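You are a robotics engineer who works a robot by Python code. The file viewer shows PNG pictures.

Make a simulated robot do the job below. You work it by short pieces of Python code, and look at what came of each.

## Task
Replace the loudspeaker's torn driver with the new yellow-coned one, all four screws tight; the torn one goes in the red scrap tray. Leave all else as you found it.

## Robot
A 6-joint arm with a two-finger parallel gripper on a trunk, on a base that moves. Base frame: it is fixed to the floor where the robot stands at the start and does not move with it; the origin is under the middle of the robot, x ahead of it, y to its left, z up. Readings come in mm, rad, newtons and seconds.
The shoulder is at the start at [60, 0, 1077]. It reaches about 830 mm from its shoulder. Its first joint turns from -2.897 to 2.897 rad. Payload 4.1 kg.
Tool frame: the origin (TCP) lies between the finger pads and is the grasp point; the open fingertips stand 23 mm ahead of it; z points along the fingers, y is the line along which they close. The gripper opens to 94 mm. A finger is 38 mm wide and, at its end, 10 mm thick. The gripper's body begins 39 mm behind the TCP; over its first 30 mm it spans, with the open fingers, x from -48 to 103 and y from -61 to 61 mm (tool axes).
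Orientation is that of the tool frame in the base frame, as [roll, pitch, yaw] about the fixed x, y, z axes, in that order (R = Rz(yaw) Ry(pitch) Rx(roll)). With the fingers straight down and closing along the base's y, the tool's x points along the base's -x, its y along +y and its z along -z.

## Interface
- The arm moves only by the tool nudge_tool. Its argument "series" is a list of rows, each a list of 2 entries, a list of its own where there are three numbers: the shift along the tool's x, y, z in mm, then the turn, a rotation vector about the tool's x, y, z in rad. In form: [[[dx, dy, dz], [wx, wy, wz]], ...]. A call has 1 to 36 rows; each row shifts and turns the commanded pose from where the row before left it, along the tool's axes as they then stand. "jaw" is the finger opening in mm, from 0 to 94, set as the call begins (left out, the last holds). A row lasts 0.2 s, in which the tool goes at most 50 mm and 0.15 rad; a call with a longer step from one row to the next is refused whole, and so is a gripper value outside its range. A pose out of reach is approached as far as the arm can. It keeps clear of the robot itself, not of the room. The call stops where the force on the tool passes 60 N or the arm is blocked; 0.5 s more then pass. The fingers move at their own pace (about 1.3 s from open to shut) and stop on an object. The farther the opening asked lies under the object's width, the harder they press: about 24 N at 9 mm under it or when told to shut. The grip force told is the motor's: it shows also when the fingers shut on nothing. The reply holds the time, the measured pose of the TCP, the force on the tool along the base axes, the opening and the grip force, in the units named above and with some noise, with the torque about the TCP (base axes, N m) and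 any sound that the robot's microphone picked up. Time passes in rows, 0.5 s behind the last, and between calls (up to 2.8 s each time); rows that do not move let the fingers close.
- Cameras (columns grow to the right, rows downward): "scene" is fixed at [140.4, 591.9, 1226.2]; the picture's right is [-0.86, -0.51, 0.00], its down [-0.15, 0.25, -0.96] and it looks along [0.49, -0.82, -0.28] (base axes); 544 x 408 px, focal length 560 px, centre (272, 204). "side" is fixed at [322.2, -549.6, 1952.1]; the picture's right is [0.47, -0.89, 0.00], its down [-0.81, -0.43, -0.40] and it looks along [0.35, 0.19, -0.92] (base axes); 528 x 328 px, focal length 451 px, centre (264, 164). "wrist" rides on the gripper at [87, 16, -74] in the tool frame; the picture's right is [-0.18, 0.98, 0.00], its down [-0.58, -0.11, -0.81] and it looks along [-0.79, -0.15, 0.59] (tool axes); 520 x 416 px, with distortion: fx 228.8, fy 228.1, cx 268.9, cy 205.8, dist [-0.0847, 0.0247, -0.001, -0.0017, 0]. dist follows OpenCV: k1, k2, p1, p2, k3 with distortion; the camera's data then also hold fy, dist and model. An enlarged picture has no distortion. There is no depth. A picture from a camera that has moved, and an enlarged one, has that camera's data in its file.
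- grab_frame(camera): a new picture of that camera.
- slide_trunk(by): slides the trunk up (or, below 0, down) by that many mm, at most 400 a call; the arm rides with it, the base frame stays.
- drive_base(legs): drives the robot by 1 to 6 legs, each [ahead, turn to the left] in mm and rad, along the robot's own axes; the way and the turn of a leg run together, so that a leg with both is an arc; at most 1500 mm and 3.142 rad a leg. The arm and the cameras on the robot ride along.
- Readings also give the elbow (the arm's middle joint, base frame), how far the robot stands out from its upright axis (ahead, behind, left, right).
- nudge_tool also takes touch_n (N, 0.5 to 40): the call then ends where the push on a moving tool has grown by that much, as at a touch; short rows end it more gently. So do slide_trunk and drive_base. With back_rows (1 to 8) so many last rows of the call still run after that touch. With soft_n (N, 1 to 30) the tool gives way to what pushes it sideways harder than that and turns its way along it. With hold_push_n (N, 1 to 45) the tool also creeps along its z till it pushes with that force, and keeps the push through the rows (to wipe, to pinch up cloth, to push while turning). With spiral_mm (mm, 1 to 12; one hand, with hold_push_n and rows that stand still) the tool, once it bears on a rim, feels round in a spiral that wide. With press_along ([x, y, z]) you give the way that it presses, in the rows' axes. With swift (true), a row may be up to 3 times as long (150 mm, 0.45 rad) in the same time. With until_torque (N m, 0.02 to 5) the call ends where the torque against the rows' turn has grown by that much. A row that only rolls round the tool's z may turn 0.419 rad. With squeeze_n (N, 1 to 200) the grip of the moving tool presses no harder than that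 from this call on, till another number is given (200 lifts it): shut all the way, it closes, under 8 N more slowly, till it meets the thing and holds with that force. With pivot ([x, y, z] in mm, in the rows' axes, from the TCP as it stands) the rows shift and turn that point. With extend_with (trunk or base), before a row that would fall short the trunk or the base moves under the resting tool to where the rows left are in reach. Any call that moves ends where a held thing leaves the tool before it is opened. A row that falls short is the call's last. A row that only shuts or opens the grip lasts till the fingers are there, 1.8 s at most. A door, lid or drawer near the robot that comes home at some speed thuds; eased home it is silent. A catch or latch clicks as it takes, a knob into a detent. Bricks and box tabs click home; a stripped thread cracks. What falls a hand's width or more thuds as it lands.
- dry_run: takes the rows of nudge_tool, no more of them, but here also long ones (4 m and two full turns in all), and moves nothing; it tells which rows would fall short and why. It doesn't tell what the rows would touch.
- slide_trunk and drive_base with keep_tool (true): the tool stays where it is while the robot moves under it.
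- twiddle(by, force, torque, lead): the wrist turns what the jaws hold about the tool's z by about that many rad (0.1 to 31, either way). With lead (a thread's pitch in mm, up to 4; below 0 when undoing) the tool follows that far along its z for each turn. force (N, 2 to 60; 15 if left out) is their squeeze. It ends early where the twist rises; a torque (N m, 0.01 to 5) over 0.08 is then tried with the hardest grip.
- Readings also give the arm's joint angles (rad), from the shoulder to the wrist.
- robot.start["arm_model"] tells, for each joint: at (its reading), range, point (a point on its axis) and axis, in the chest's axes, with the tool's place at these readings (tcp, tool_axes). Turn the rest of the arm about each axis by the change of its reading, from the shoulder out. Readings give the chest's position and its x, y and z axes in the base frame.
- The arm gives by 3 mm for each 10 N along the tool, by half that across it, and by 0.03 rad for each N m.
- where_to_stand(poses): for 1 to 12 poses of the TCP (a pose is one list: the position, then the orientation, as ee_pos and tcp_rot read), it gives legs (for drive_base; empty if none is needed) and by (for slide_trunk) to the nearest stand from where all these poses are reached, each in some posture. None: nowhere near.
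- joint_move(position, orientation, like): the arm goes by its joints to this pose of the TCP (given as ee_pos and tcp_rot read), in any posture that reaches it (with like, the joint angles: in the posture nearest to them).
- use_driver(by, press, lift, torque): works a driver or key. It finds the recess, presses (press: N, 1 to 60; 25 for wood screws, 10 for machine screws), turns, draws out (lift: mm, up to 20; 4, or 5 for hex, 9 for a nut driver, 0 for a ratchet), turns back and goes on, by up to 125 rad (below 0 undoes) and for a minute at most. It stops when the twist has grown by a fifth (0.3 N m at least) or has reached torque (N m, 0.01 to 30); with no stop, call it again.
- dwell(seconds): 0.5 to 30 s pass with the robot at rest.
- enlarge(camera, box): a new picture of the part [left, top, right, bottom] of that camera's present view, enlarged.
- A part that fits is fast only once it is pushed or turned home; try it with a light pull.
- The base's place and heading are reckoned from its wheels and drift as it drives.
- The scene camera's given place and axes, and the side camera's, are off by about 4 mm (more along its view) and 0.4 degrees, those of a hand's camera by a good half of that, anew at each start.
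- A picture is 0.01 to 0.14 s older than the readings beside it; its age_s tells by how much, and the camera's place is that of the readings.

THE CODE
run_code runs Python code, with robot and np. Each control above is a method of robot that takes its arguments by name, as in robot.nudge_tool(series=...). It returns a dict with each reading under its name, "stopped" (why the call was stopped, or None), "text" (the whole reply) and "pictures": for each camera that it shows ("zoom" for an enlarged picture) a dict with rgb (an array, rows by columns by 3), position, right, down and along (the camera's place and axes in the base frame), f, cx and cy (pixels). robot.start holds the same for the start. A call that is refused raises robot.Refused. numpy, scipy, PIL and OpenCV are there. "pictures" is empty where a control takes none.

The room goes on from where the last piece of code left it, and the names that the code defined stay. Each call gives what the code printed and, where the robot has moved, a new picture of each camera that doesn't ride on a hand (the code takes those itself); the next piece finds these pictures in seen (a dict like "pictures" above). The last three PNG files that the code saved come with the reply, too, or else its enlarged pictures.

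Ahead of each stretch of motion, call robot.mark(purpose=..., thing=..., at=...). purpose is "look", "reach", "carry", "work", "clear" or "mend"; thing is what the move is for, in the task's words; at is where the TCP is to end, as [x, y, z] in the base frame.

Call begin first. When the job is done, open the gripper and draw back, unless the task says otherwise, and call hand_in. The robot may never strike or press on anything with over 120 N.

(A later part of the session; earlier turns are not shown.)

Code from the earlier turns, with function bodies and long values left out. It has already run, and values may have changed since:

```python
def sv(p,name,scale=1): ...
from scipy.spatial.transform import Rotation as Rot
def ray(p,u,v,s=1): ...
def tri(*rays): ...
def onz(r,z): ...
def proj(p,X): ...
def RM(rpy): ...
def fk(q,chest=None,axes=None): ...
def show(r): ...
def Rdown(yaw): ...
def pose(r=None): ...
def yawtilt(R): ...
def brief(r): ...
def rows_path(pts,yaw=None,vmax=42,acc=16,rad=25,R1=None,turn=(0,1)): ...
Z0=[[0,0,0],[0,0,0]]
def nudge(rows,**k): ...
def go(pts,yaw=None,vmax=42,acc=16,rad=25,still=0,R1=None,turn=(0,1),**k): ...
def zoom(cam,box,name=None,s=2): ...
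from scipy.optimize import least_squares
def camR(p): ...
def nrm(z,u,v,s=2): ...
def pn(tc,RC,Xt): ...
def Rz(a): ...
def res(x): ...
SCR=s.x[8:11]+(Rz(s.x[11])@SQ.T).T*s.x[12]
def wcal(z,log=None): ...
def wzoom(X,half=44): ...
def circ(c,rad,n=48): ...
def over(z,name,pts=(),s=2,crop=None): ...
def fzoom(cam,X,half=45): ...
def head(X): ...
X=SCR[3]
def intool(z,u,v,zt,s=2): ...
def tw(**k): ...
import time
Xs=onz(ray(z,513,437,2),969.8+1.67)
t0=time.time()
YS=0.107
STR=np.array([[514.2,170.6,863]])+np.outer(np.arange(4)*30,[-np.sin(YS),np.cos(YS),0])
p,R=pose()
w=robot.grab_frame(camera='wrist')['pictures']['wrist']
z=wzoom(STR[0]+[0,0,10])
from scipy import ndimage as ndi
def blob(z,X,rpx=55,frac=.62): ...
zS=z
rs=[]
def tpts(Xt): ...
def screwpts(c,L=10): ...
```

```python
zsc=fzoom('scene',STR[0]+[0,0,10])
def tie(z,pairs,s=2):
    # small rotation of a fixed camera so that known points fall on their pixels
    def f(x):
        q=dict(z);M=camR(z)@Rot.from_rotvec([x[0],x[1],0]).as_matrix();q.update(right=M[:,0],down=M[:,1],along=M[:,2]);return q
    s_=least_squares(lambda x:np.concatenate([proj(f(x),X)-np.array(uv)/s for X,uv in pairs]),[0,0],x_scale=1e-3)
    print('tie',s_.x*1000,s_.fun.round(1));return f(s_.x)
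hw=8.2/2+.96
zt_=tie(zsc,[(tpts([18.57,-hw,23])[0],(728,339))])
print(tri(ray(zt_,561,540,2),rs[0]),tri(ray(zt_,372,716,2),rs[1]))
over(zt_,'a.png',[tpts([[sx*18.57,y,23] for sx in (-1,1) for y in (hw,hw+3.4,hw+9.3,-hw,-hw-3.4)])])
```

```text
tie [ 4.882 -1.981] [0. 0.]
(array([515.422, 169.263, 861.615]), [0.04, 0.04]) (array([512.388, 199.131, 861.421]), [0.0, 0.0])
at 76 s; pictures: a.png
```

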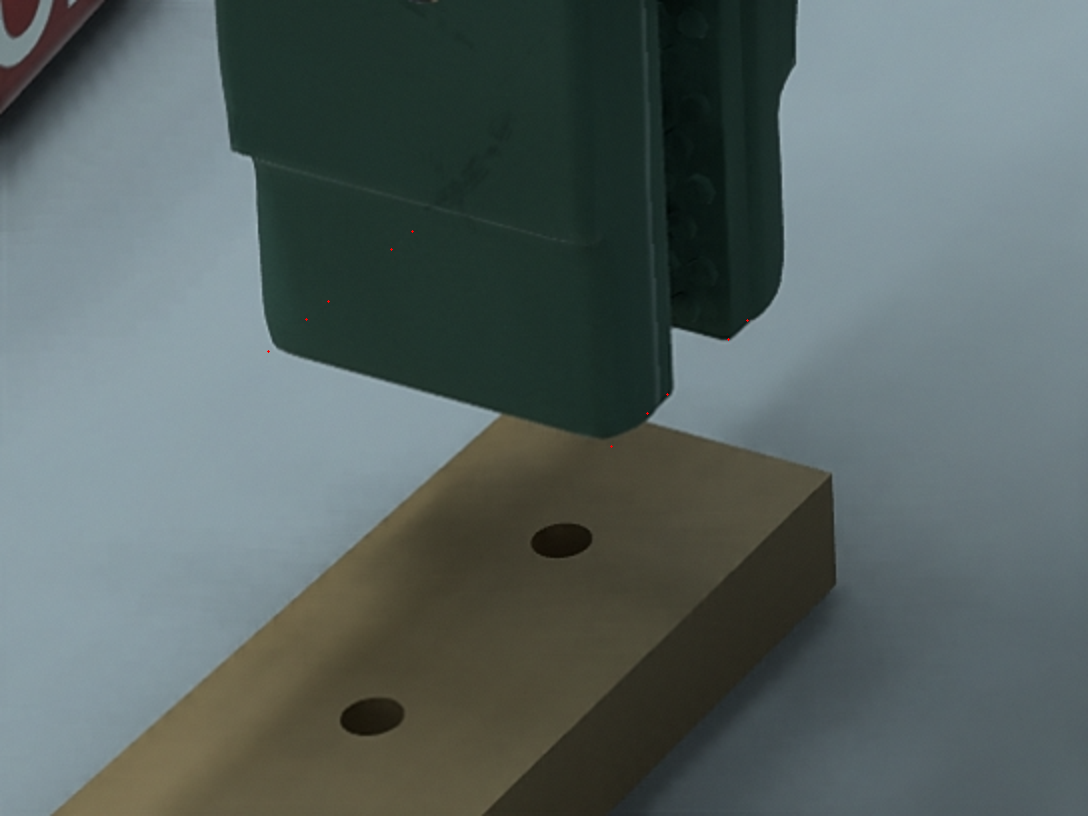

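```python
STR=np.array([onz(a,861.7) for a in rs])
tip=np.array([0.5,0,31.9])
def tcp_for(Xtip,tip,yaw): return np.array(Xtip)-Rdown(yaw)@tip
r=go([tcp_for(STR[0]+[0,0,3],tip,YS)],yaw=YS,acc=6)
z=wzoom(STR[0]+[0,0,5]);over(z,'a.png',[circ(STR[0],2.75),circ(np.r_[tpts(tip)[0][:2],861.7],2.4)],s=5,crop=(STR[0]+[0,0,5],100))
```

```text
t=76.9 fk=[514.96 168.41 895.48] yaw=0.110 tilt=[0.001 0.002] ee=[514.5, 168.2, 896.3] F=[-0.1, 0.5, 0.2] T=[-0.05, 0.02, -0.01] w=8.2 ff=17.7 q=[-0.595, 0.304, 0.0, 2.407, 0.002, 0.429, 0.483] trunk=83.0 stopped=None
    ["joints allow a turn about the tool's z of: [2.443, -3.491]"]
a.png crop origin [159. 111.] scale 5
at 77 s; pictures: scene, side, a.png
```

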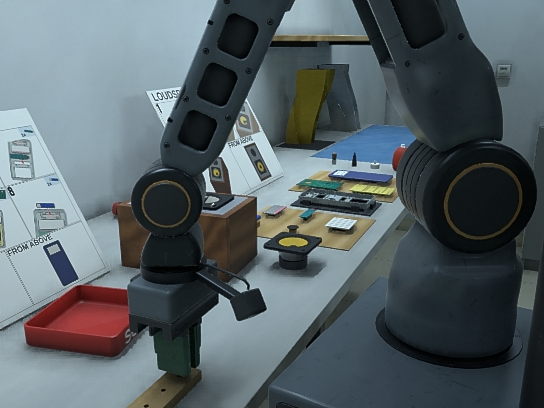

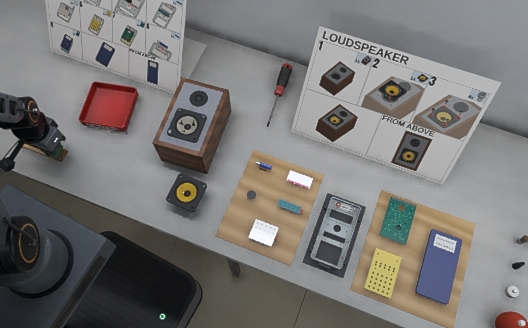

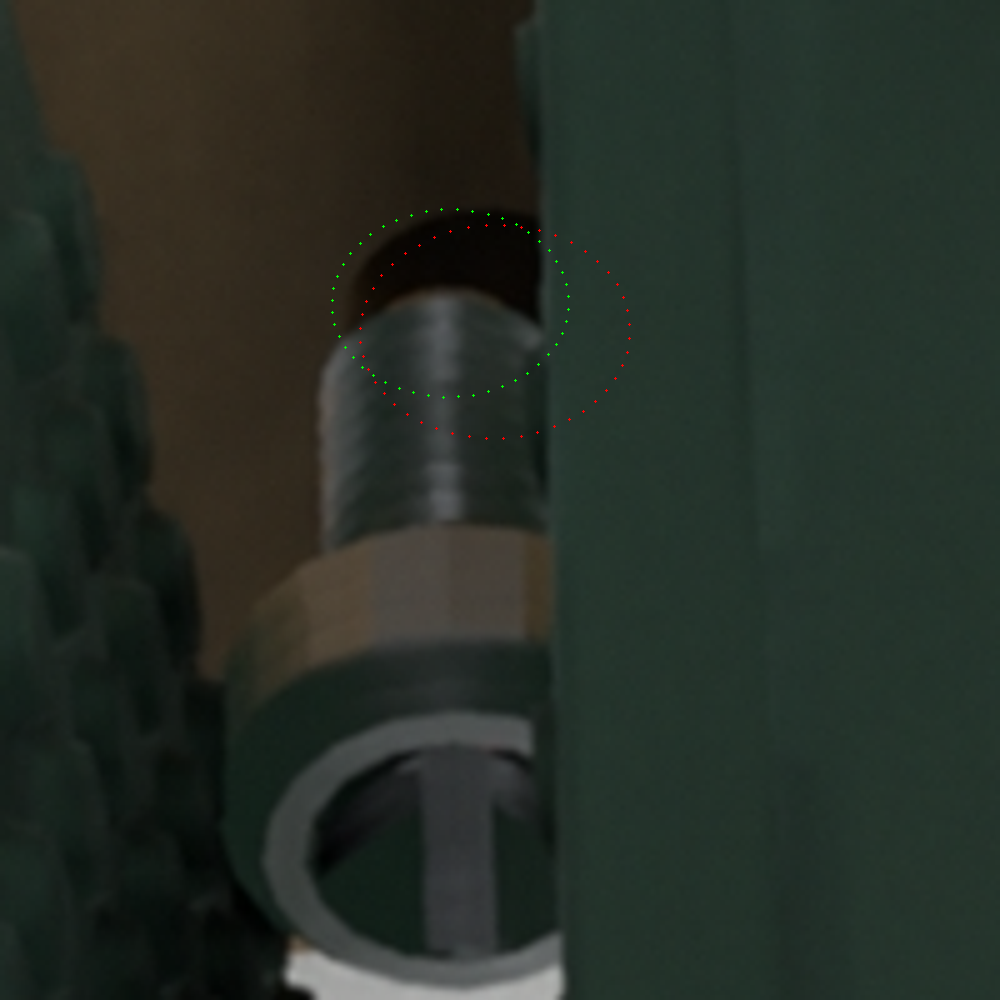

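```python
def cpx(o,u,v,s=5): return (o[0]+u/s,o[1]+v/s)
Hh=onz(ray(z,*cpx((159,111),482,316)),861.7);p,R=pose();e=R.T@(Hh-p)-tip;print(Hh,e)
T0=[0,0,0]
r=nudge([[[e[0],e[1],0.5],T0]]+[[[0,0,a],T0] for a in (.6,.6,.6,.8,1,1.3,1.5,1.5,1,.6)],touch_n=2.5)
z=wzoom(STR[0]+[0,0,5]);over(z,'a.png',[circ(STR[0],2.75),circ(np.r_[tpts(tip)[0][:2],861.7],2.4)],s=5,crop=(STR[0]+[0,0,5],100))
```

```text
[514.83  169.024 861.7  ] [-0.406  0.578  1.879]
t=79.4 fk=[514.5  169.55 885.26] yaw=0.110 tilt=[0.001 0.002] ee=[514.5, 171.3, 884.7] F=[0.7, -0.4, 0.1] T=[0.01, -0.02, -0.01] w=8.2 ff=18.3 q=[-0.599, 0.339, 0.0, 2.405, 0.002, 0.396, 0.487] trunk=83.0 stopped=None
    ["joints allow a turn about the tool's z of: [2.443, -3.491]"]
a.png crop origin [159. 110.] scale 5
at 79 s; pictures: scene, side, a.png
```

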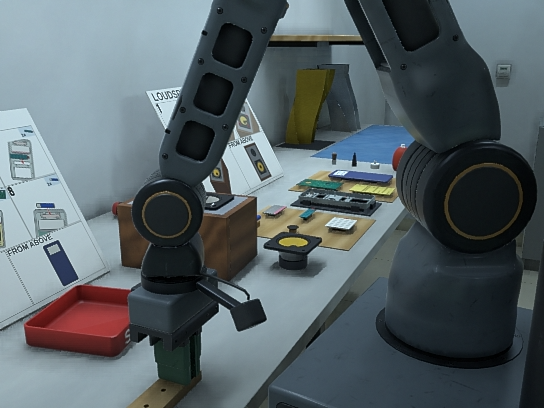

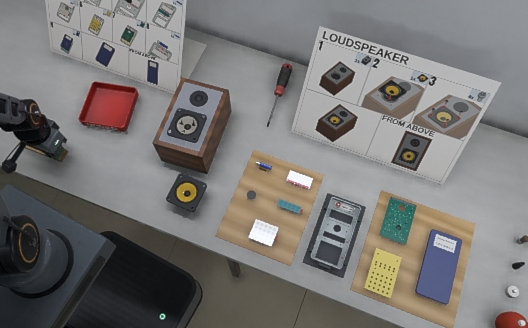

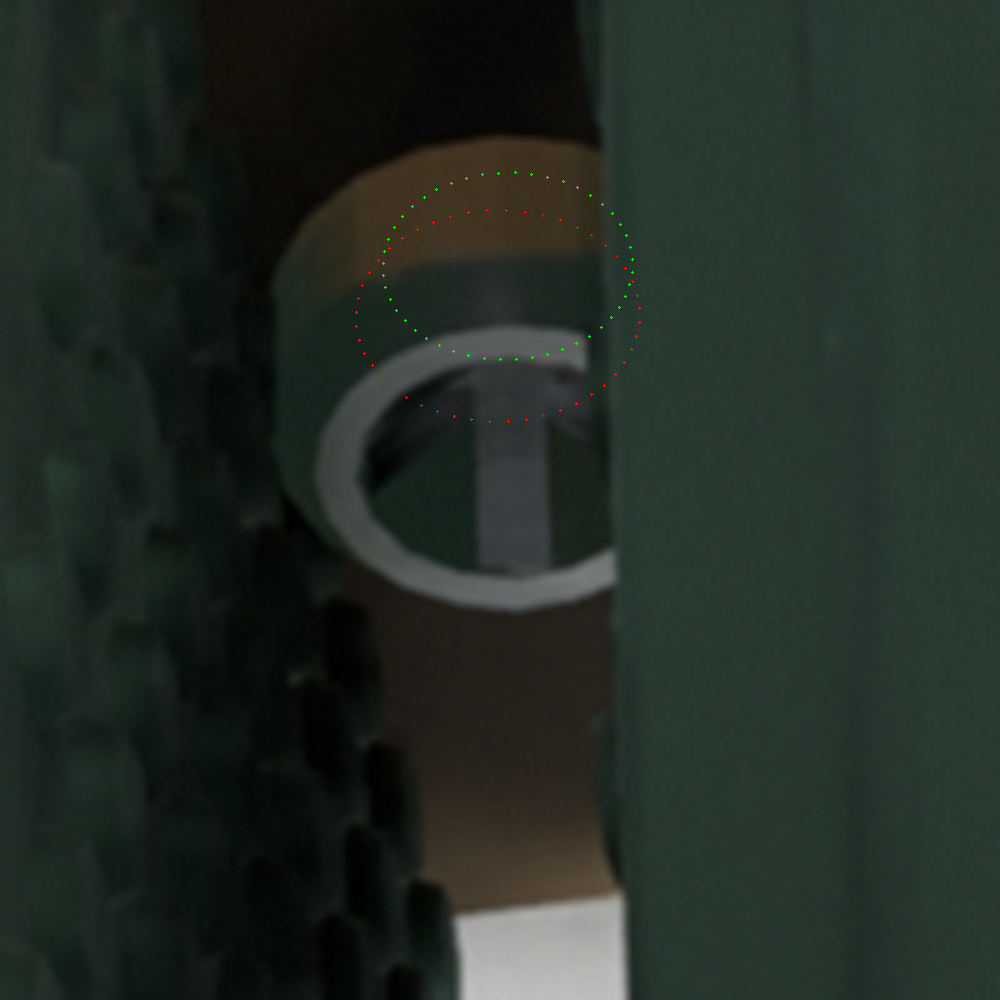

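```python
robot.mark(purpose='clear',thing='near right screw',at=[514,169,910])
r=nudge([Z0],jaw=18)
z=wzoom(STR[0]+[0,0,4]);over(z,'a.png',head(STR[0]+[0,0,3.7]))
def to_screw(i,name,yaw):
    global X,z
    X=SCR[i];p,R=pose()
    robot.mark(purpose='reach',thing=name,at=[round(X[0]),round(X[1]),990])
    r=go([[p[0],p[1],935],[585,20,1022],[X[0],X[1],1026],[X[0],X[1],994]],yaw=yaw,rad=28,turn=(0.06,0.92))
    z=wzoom(X);over(z,'b.png',head(X),s=5,crop=(X,100))
to_screw(2,'near left screw',-0.6)
```

```text
t=80.0 fk=[514.58 169.43 885.26] yaw=0.110 tilt=[0.001 0.001] ee=[514.5, 171.3, 884.6] F=[0.0, 0.3, -0.4] T=[-0.03, 0.0, -0.03] w=18.3 ff=0.1 q=[-0.599, 0.339, 0.0, 2.405, 0.0, 0.396, 0.489] trunk=83.0 stopped=None
    ['mean force: [0.05, -0.14, 0.07]', "joints allow a turn about the tool's z of: [2.443, -3.491]"]
t=83.0 fk=[ 667.87 -111.92  994.67] yaw=-0.608 tilt=[-0.006  0.002] ee=[667.1, -110.2, 994.8] F=[0.1, 0.2, 0.4] T=[-0.01, 0.01, -0.03] w=18.3 ff=0.0 q=[0.269, 0.335, 0.0, 1.93, 0.0, 0.883, 0.339] trunk=83.0 stopped=None
    ["joints allow a turn about the tool's z of: [2.618, -3.316]"]
b.png crop origin [159. 111.] scale 5
at 83 s; pictures: scene, side, a.png, b.png
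```

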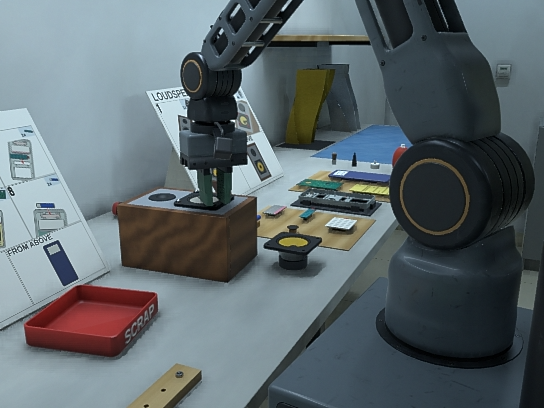

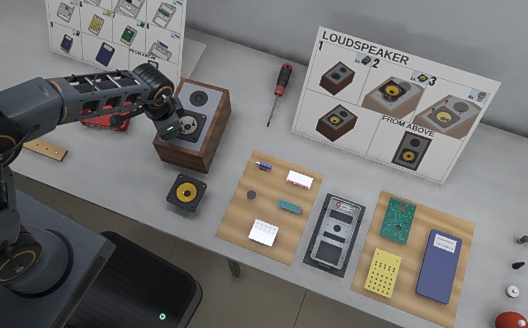

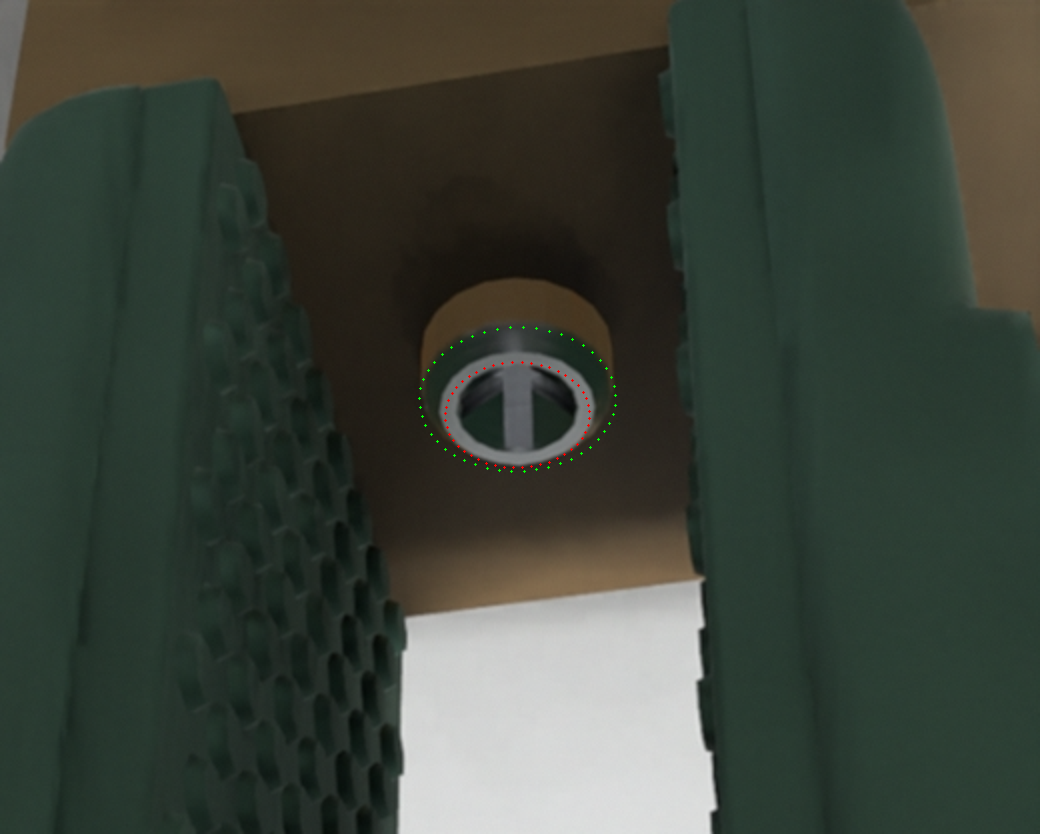

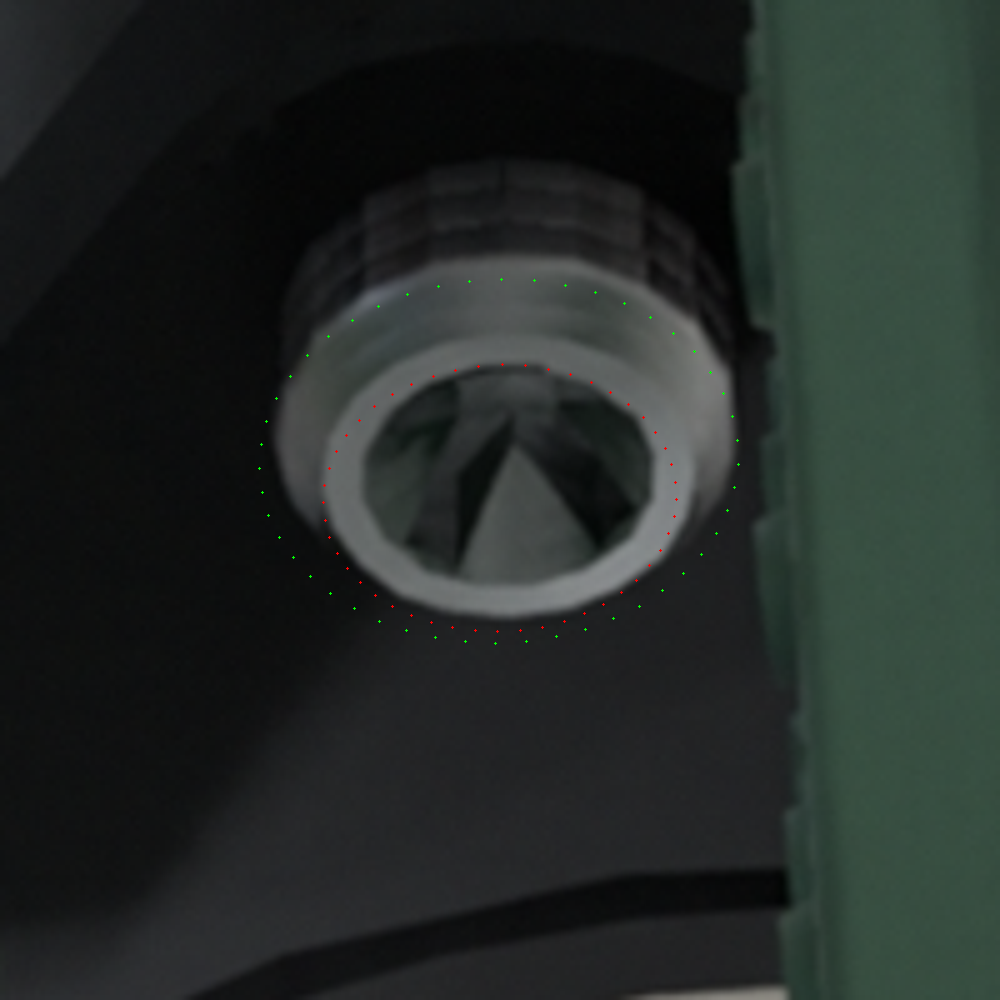

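```python
def projN(z,Q):
    v=(Q-z['position'])@camR(z);return np.stack([z['cx']+z['f']*v[...,0]/v[...,2],z['cy']+z['f']*v[...,1]/v[...,2]],-1)
def ring(z,X,rng=3.0):
    g=ndi.gaussian_filter(z['rgb'].astype(float)[...,[0,2]].mean(2),.7);g=np.log(g+10)
    best=np.array(X,float)
    for rr,stp in ((rng,.15),(.2,.04)):
        a=np.arange(-rr,rr+1e-6,stp);dx,dy=np.meshgrid(a,a);C=best+np.c_[dx.ravel(),dy.ravel(),0*dx.ravel()]
        def samp(rad):
            uv=projN(z,C[:,None,:]+circ([0,0,0],rad,40)[None]);return ndi.map_coordinates(g,[uv[...,1]-.5,uv[...,0]-.5],order=1,mode='nearest')
        sc_=np.clip(samp(3.1)-samp(2.7),-.3,.5).mean(1)+np.clip(samp(3.45)-samp(3.85),-.3,.5).mean(1)
        best=C[np.argmax(sc_)]
    return best,sc_.max()
def settle(X,ztcp,name='a.png'):
    z=wzoom(X);Xs,q=ring(z,X);print('ring',Xs,round(q,2))
    assert q>.3
    go([[Xs[0],Xs[1],ztcp]],acc=3)
    z=wzoom(Xs);Xs,q=ring(z,Xs,1.5);p,R=pose();e=R.T@(Xs-p);print('ring',Xs,round(q,2),'in tool',e)
    over(z,name,head(Xs),s=4,crop=(Xs,100))
    return Xs,e,p[2]-ztcp
print(onz(ray(z,*cpx((159,111),508,476)),969.8),ring(z,X))
Xs,e,dz=settle(X,990.3)
robot.mark(purpose='work',thing='near left screw',at=[670,-110,996])
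r=nudge([[[e[0],e[1],dz+.4],T0],Z0,Z0,Z0],jaw=0)
z=wzoom(X);over(z,'b.png',head(X),s=4,crop=(X,100))
r=nudge([[T0,[0,0,-a]] for a in (0.03,0.05)])
r=nudge([[T0,[0,0,-a]] for a in (0.1,0.15,0.15,0.1)])
z=wzoom(X);over(z,'c.png',head(X),s=4,crop=(X,100))
```

```text
[ 669.56  -109.787  969.8  ] (array([ 669.634, -109.776,  969.825]), np.float64(0.8316321167512588))
ring [ 669.634 -109.776  969.825] 0.83
t=84.0 fk=[ 669.86 -108.95  989.78] yaw=-0.605 tilt=[-0.002 -0.007] ee=[670.0, -108.8, 989.6] F=[0.6, 0.8, -0.4] T=[0.01, 0.0, -0.01] w=18.3 ff=0.1 q=[0.258, 0.344, 0.0, 1.934, -0.009, 0.864, 0.353] trunk=83.0 stopped=None
    ["joints allow a turn about the tool's z of: [2.618, -3.316]"]
ring [ 669.674 -109.326  969.825] 0.97 in tool [-0.018 -0.288 19.959]
a.png crop origin [163. 109.] scale 4
t=85.4 fk=[ 670.1  -109.32  990.06] yaw=-0.606 tilt=[ 0.004 -0.005] ee=[669.6, -109.1, 989.7] F=[-1.6, -1.0, -0.9] T=[0.0, 0.02, 0.0] w=7.8 ff=23.9 q=[0.26, 0.342, 0.0, 1.936, -0.005, 0.859, 0.349] trunk=83.0 stopped=None
    ['mean force: [-1.58, -1.58, 0.27]', "joints allow a turn about the tool's z of: [2.618, -3.316]"]
b.png crop origin [159. 111.] scale 4
t=86.2 fk=[ 669.92 -109.27  990.06] yaw=-0.524 tilt=[ 0.003 -0.005] ee=[669.7, -109.2, 989.8] F=[-1.8, -2.3, -0.4] T=[-0.02, 0.06, -0.02] w=7.8 ff=24.2 q=[0.26, 0.342, 0.0, 1.936, -0.005, 0.86, 0.267] trunk=83.0 stopped=None
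    ["joints allow a turn about the tool's z of: [2.618, -3.142]"]
t=87.3 fk=[ 669.97 -109.11  990.06] yaw=-0.029 tilt=[ 0.002 -0.008] ee=[669.8, -109.2, 989.7] F=[-0.8, -4.1, -1.4] T=[-0.11, 0.01, 0.02] w=7.8 ff=24.2 q=[0.258, 0.342, 0.0, 1.936, -0.01, 0.86, -0.222] trunk=83.0 stopped=None
    ["joints allow a turn about the tool's z of: [3.142, -2.793]"]
c.png crop origin [159. 111.] scale 4
at 87 s; pictures: scene, side, a.png, b.png, c.png
```

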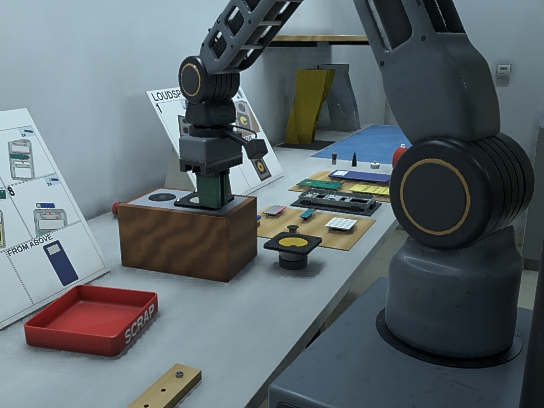

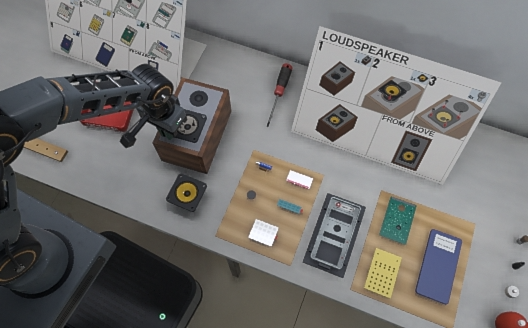

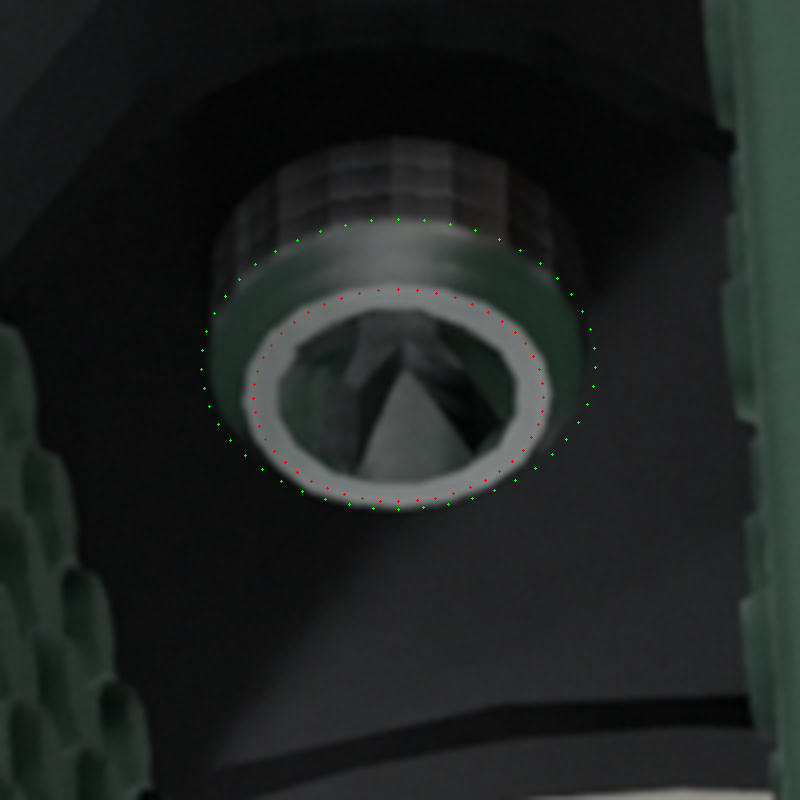

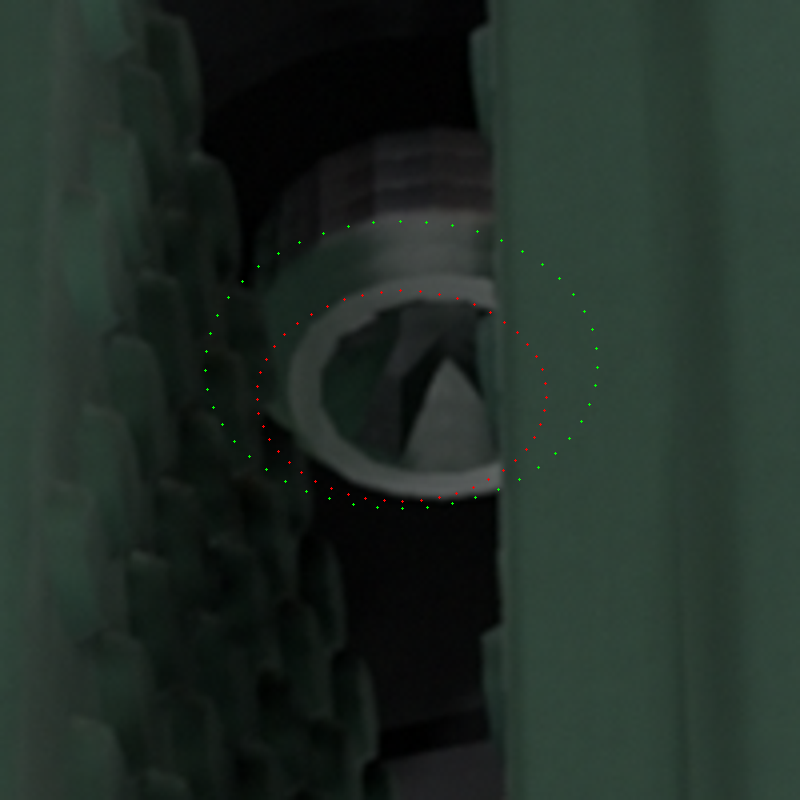

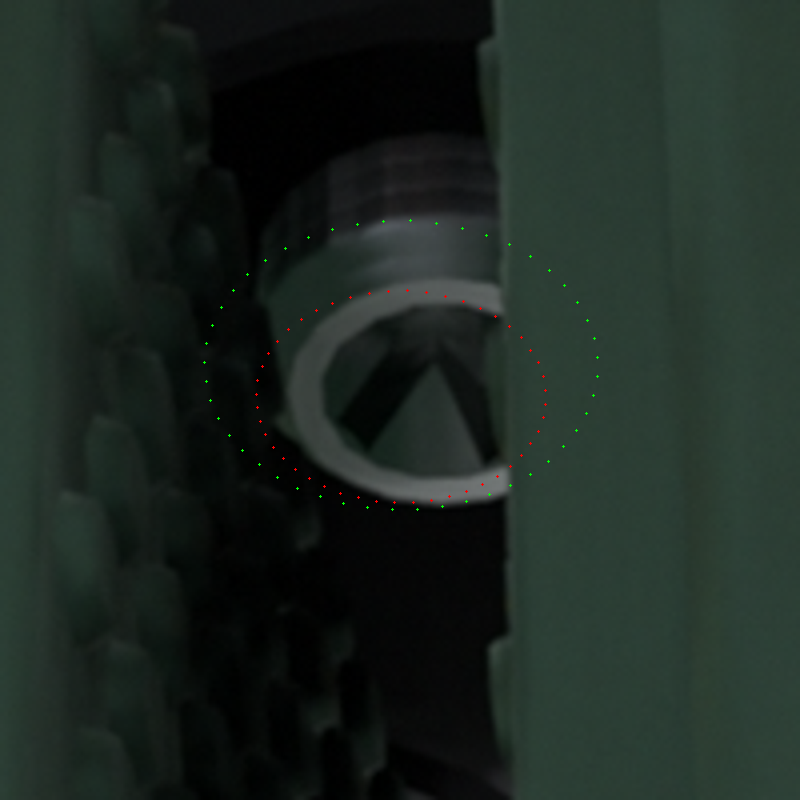

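```python
r=tw(by=-31,force=15,lead=-0.8)
def held(name='a.png',zt=18.6):
    z=wzoom(tpts([0,0,24])[0]);Xs,q=ring(z,tpts([0,0,zt])[0]);p,R=pose();c=R.T@(Xs-p);print('head in tool',c,round(q,2))
    over(z,name,screwpts(c,9.2),s=4,crop=(tpts([0,0,24])[0],100));return c
c=held()
over(fzoom('scene',X+[0,0,5]),'b.png')
```

```text
t=146.7 fk=[ 669.96 -110.49  998.45] yaw=2.448 tilt=[0.004 0.001] ee=[670.7, -109.9, 999.2] F=[0.4, 0.0, 0.0] T=[-0.01, 0.04, 0.03] w=7.6 ff=13.7 q=[0.265, 0.328, 0.0, 1.927, 0.002, 0.883, -2.714] trunk=83.0 stopped=it has come off its thread and is still held
    ['fingers rolled: -27.576', 'strokes: 10', 'stopped: it has come off its thread and is still held']
head in tool [ 1.873  0.25  18.604] 0.36
a.png crop origin [159. 111.] scale 4
at 147 s; pictures: scene, side, a.png, b.png
```

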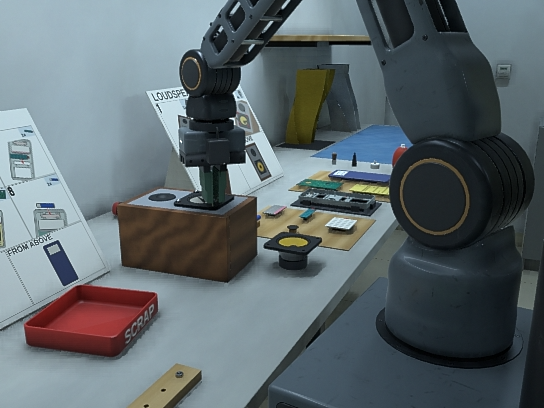

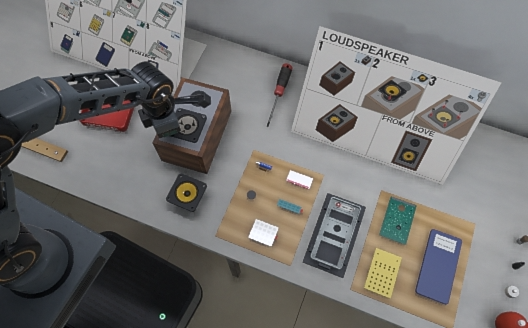

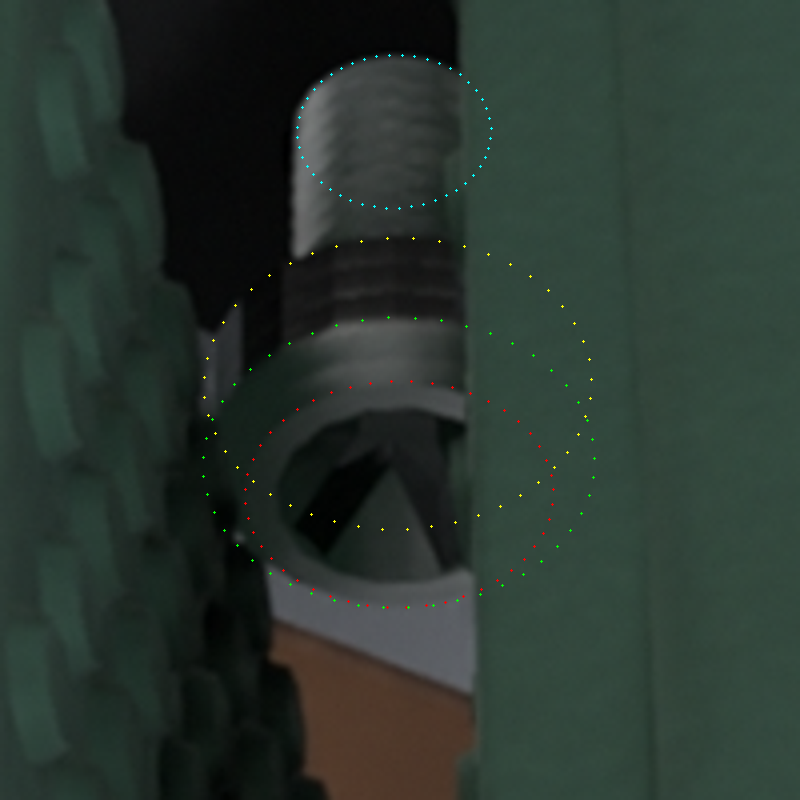

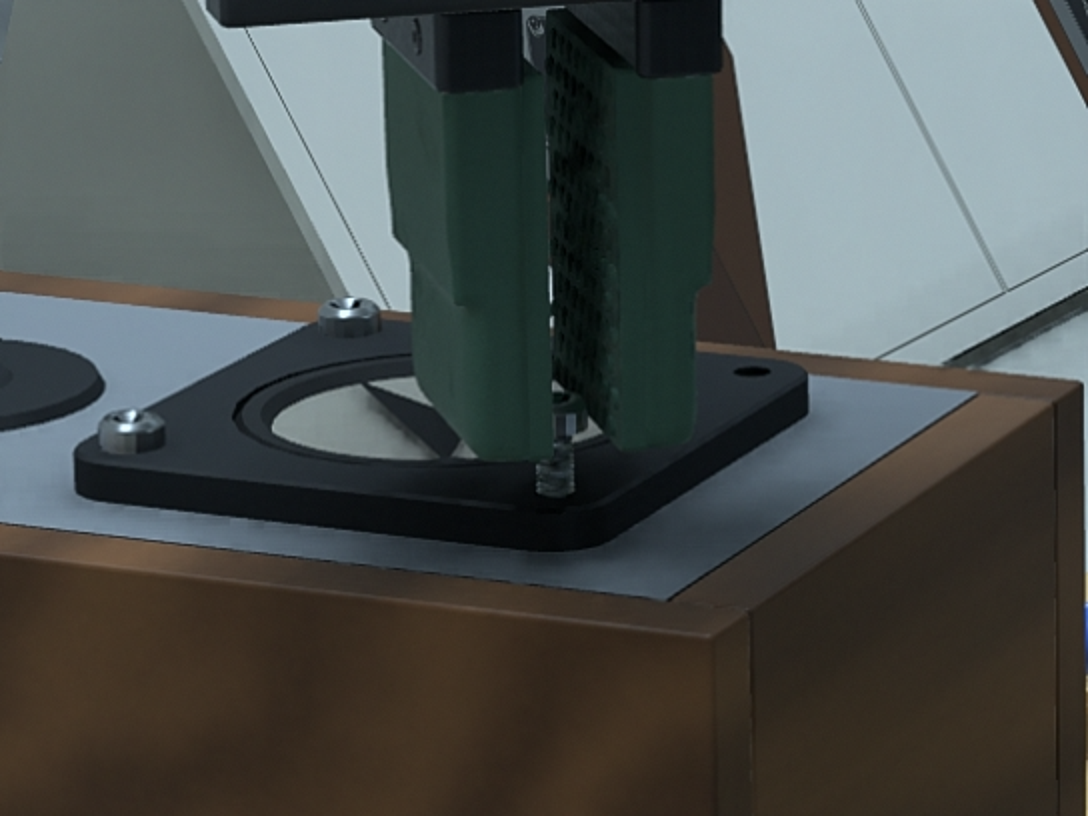

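```python
def hole(z,X,rad=2.75,rng=2.5,arc=(-100,35)):
    # dark hole; only the part of its rim that faces the camera and is clear of the fingers is used
    g=ndi.gaussian_filter(z['rgb'].astype(float).mean(2),1.0);g=np.log(g+5)
    p,R=pose(z['log']);a=np.radians(np.linspace(*arc,30));U=(R@np.c_[np.cos(a),np.sin(a),0*a].T).T;U[:,2]=0
    best=np.array(X,float)
    for rr,stp in ((rng,.12),(.16,.04)):
        b=np.arange(-rr,rr+1e-6,stp);dx,dy=np.meshgrid(b,b);C=best+np.c_[dx.ravel(),dy.ravel(),0*dx.ravel()]
        def samp(q):
            uv=projN(z,C[:,None,:]+U[None]*q);return ndi.map_coordinates(g,[uv[...,1]-.5,uv[...,0]-.5],order=1,mode='nearest')
        d=samp(rad+.25)-samp(rad-.25);sc_=np.clip(d,-.3,.35).mean(1)+.1*np.clip(d,0,1).mean(1);best=C[np.argmax(sc_)]
    return best,sc_.max()
def aim(H,tip,name='a.png',**k):
    global z
    z=wzoom(H+[0,0,5]);Hh,q=hole(z,H,**k);p,R=pose();d=Hh-tpts(tip)[0];print('hole',Hh,round(q,2),'tip->hole',d)
    over(z,name,[circ(Hh,2.75),circ(np.r_[tpts(tip)[0][:2],H[2]],2.4)],s=4,crop=(H+[0,0,7],110));return Hh,d
def to_strip(k,name):
    robot.mark(purpose='carry',thing=name,at=[round(STR[k,0]),round(STR[k,1]),886])
    p,R=pose();g=tcp_for(STR[k]+[0,0,7],tip,YS)
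    go([[p[0],p[1],1030],[590,10,1022],[g[0],g[1],945],g],yaw=YS,rad=30,turn=(0.04,0.92))
    return aim(STR[k],tip)
tip=np.array([0.6,0,33.5])
Hh,d=to_strip(1,'near left screw')
```

```text
t=151.2 fk=[512.16 198.63 902.21] yaw=0.107 tilt=[-0.005  0.001] ee=[510.5, 199.8, 900.8] F=[0.0, 0.0, -1.0] T=[-0.01, 0.04, -0.01] w=7.6 ff=13.8 q=[-0.677, 0.316, 0.0, 2.349, 0.009, 0.48, 0.562] trunk=83.0 stopped=None
    ["joints allow a turn about the tool's z of: [2.443, -3.491]"]
hole [512.246 198.698 861.7  ] 0.44 tip->hole [ 0.858  0.096 -7.012]
a.png crop origin [150. 114.] scale 4
at 151 s; pictures: scene, side, a.png
```

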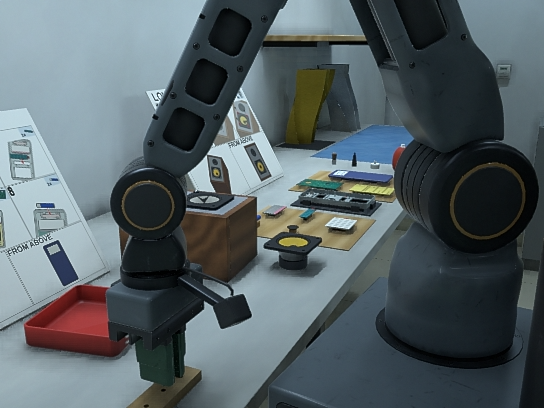

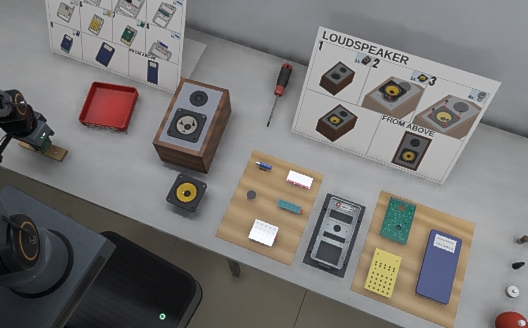

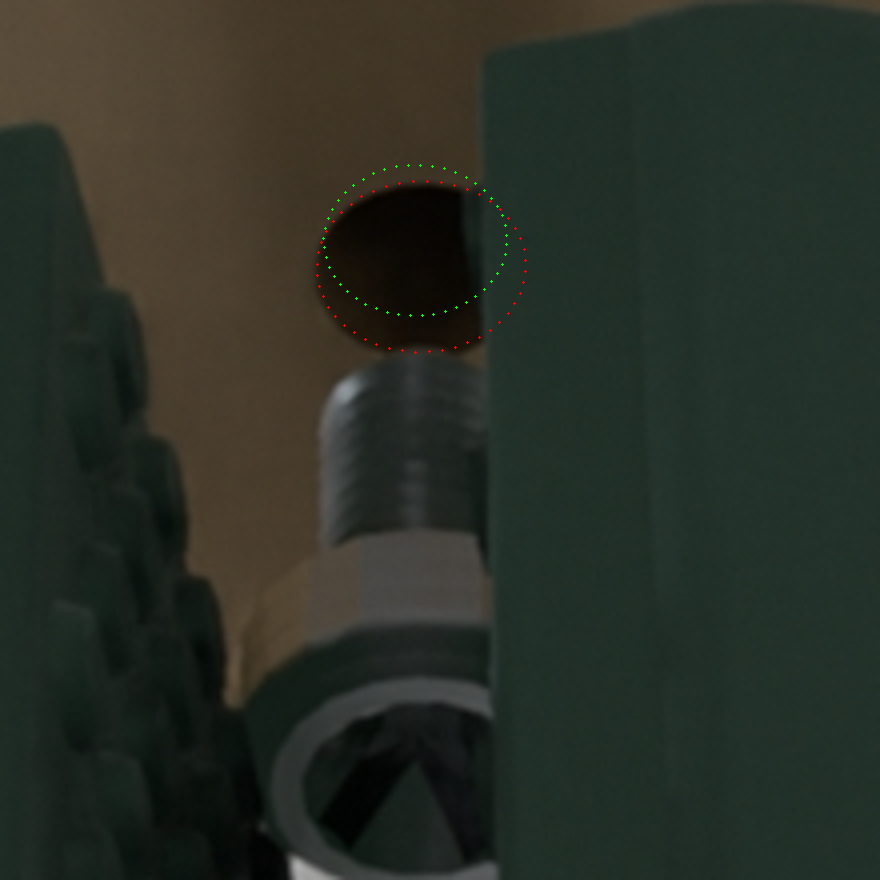

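```python
def wrows(ds):
    p,R=pose();return [[(R.T@np.array(d,float)).tolist(),T0] for d in ds]
def lower_in(H,tip,d,depth):
    h=-d[2]-2.6
    nudge(wrows([[d[0]*.7,d[1]*.7,-h*.5],[d[0]*.3,d[1]*.3,-h*.5]]))
    Hh,d=aim(H,tip,'a.png',arc=(-65,25),rng=1.6)
    assert np.hypot(*d[:2])<1.6
    tot=-d[2]+depth;st_=[.8,.8,.7,.7,.8];rest=tot-sum(st_);n=int(np.ceil(rest/1.3))
    r=nudge(wrows([[d[0],d[1],-st_[0]]]+[[0,0,-a] for a in st_[1:]+[rest/n]*n]),touch_n=2.5)
    z=wzoom(H+[0,0,5]);over(z,'b.png',[circ(H,2.75)],s=4,crop=(H+[0,0,6],110))
    print('tip depth',H[2]-tpts(tip)[0][2])
    return r
r=lower_in(STR[1],tip,d,9.0)
```

```text
t=151.9 fk=[513.44 198.41 898.3 ] yaw=0.107 tilt=[-0.005  0.001] ee=[513.9, 199.8, 898.7] F=[-0.6, 0.0, 1.0] T=[-0.01, 0.04, -0.02] w=7.6 ff=13.9 q=[-0.674, 0.33, 0.0, 2.346, 0.009, 0.469, 0.559] trunk=83.0 stopped=None
    ["joints allow a turn about the tool's z of: [2.443, -3.491]"]
hole [511.426 198.398 861.7  ] 0.45 tip->hole [-1.244  0.014 -3.107]
a.png crop origin [150. 114.] scale 4
t=155.2 fk=[511.96 199.2  885.55] yaw=0.109 tilt=[-0.006 -0.001] ee=[512.7, 200.8, 885.8] F=[-0.4, -0.4, 1.4] T=[-0.01, -0.02, 0.01] w=7.6 ff=13.6 q=[-0.679, 0.37, 0.0, 2.346, 0.009, 0.431, 0.562] trunk=83.0 stopped=stopped in row 12: the force on the tool changed by as much as was asked; the commanded pose now lies on the row's line, as far along as the tool got
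    ["joints allow a turn about the tool's z of: [2.443, -3.491]", "stopped in row 12: the force on the tool changed by as much as was asked; the commanded pose now lies on the row's line, as far along as the tool got"]
b.png crop origin [149. 108.] scale 4
tip depth 9.646954038225317
at 155 s; pictures: scene, side, a.png, b.png
```

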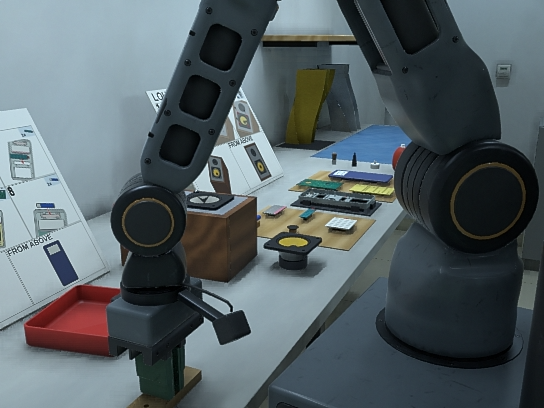

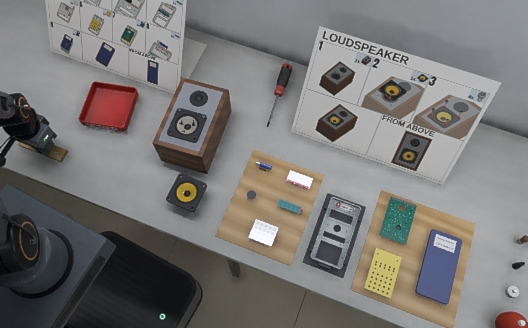

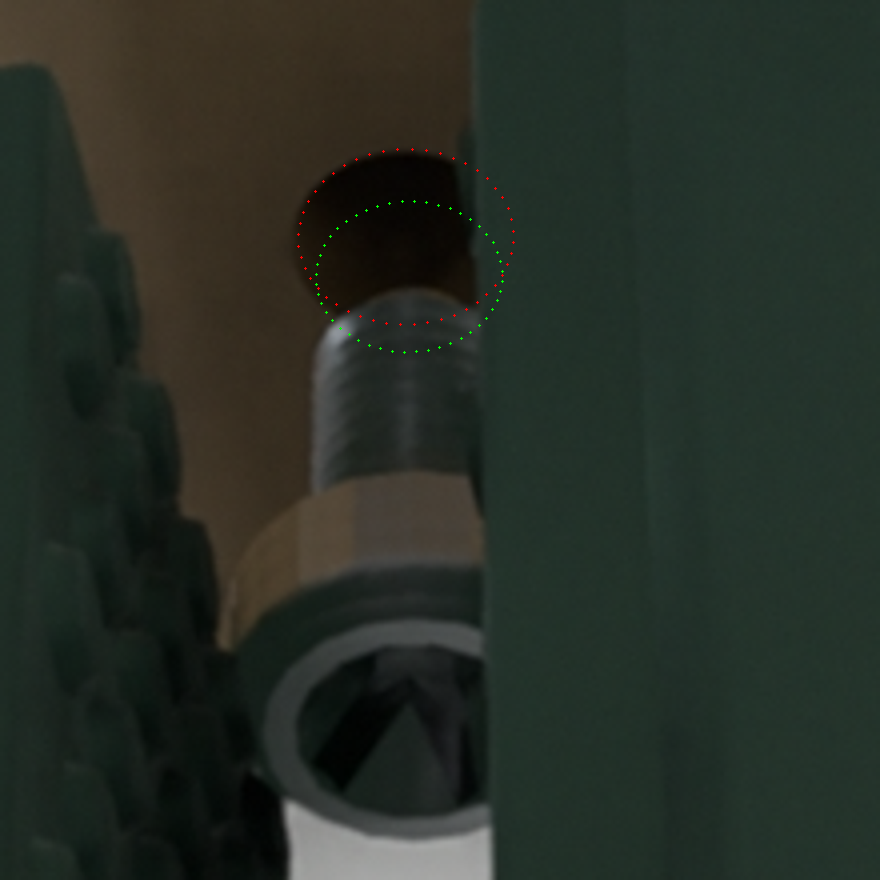

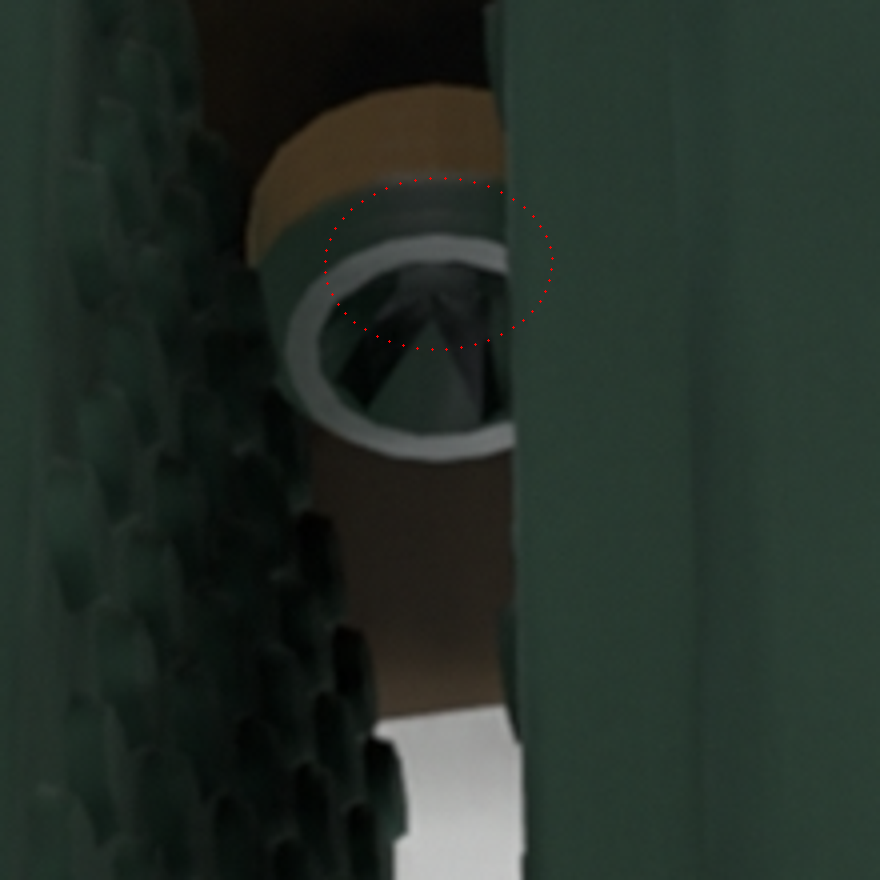

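```python
PARK={}
def let_go(k,name):
    robot.mark(purpose='clear',thing=name,at=[round(STR[k,0]),round(STR[k,1]),910])
    nudge([Z0],jaw=18)
    H=STR[k]+[0,0,3.7];z=wzoom(H);Xs,q=ring(z,H);PARK[k]=Xs;print('parked',Xs,q);over(z,'a.png',head(Xs),s=4,crop=(H,100))
    assert q>.3
def undo(i,name):
    X=SCR[i]
    Xs,e,dz=settle(X,990.2)
    robot.mark(purpose='work',thing=name,at=[round(X[0]),round(X[1]),997])
    nudge([[[e[0],e[1],dz+.5],T0],Z0,Z0,Z0]+[[T0,[0,0,-a]] for a in (0.04,0.1,0.15,0.17,0.14)],jaw=0)
    z=wzoom(X);over(z,'b.png',head(X),s=4,crop=(X,100))
let_go(1,'near left screw')
to_screw(0,'far left screw',-0.9)
undo(0,'far left screw')
```

```text
t=155.9 fk=[511.96 199.2  885.55] yaw=0.107 tilt=[-0.006 -0.001] ee=[512.7, 200.9, 885.7] F=[-0.1, 0.1, -0.6] T=[0.03, -0.01, 0.02] w=17.6 ff=0.0 q=[-0.679, 0.37, 0.0, 2.346, 0.009, 0.431, 0.564] trunk=83.0 stopped=None
    ['mean force: [0.08, -0.16, 0.4]', "joints allow a turn about the tool's z of: [2.443, -3.491]"]
parked [511.466 198.998 865.4  ] 0.9818942883793621
a.png crop origin [159. 110.] scale 4
t=159.1 fk=[731.89 -99.4  996.44] yaw=-0.901 tilt=[ 0.004 -0.001] ee=[731.8, -97.9, 998.3] F=[-0.5, 0.7, 0.3] T=[-0.02, 0.01, 0.04] w=17.6 ff=0.1 q=[0.208, 0.489, 0.0, 1.686, 0.0, 0.963, 0.693] trunk=83.0 stopped=None
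    ["joints allow a turn about the tool's z of: [2.269, -3.665]"]
b.png crop origin [159. 111.] scale 5
ring [732.488 -97.909 969.825] 0.7
t=160.2 fk=[732.42 -97.56 989.6 ] yaw=-0.900 tilt=[ 0.005 -0.001] ee=[733.2, -96.8, 989.3] F=[0.8, 0.3, -0.7] T=[0.06, -0.01, -0.01] w=17.6 ff=0.1 q=[0.204, 0.499, 0.0, 1.693, 0.0, 0.944, 0.696] trunk=83.0 stopped=None
    ["joints allow a turn about the tool's z of: [2.269, -3.665]"]
ring [732.898 -98.629 969.825] 0.93 in tool [-1.047 -0.357 19.78 ]
a.png crop origin [159. 117.] scale 4
t=162.3 fk=[732.63 -98.14 990.19] yaw=-0.301 tilt=[0.006 0.001] ee=[733.5, -96.1, 990.6] F=[0.2, 0.1, 3.5] T=[0.01, 0.02, -0.03] w=7.8 ff=23.6 q=[0.206, 0.499, 0.0, 1.691, 0.003, 0.946, 0.093] trunk=83.0 stopped=None
    ["joints allow a turn about the tool's z of: [2.793, -2.967]"]
b.png crop origin [159. 111.] scale 4
at 162 s; pictures: scene, side, a.png, b.png
```

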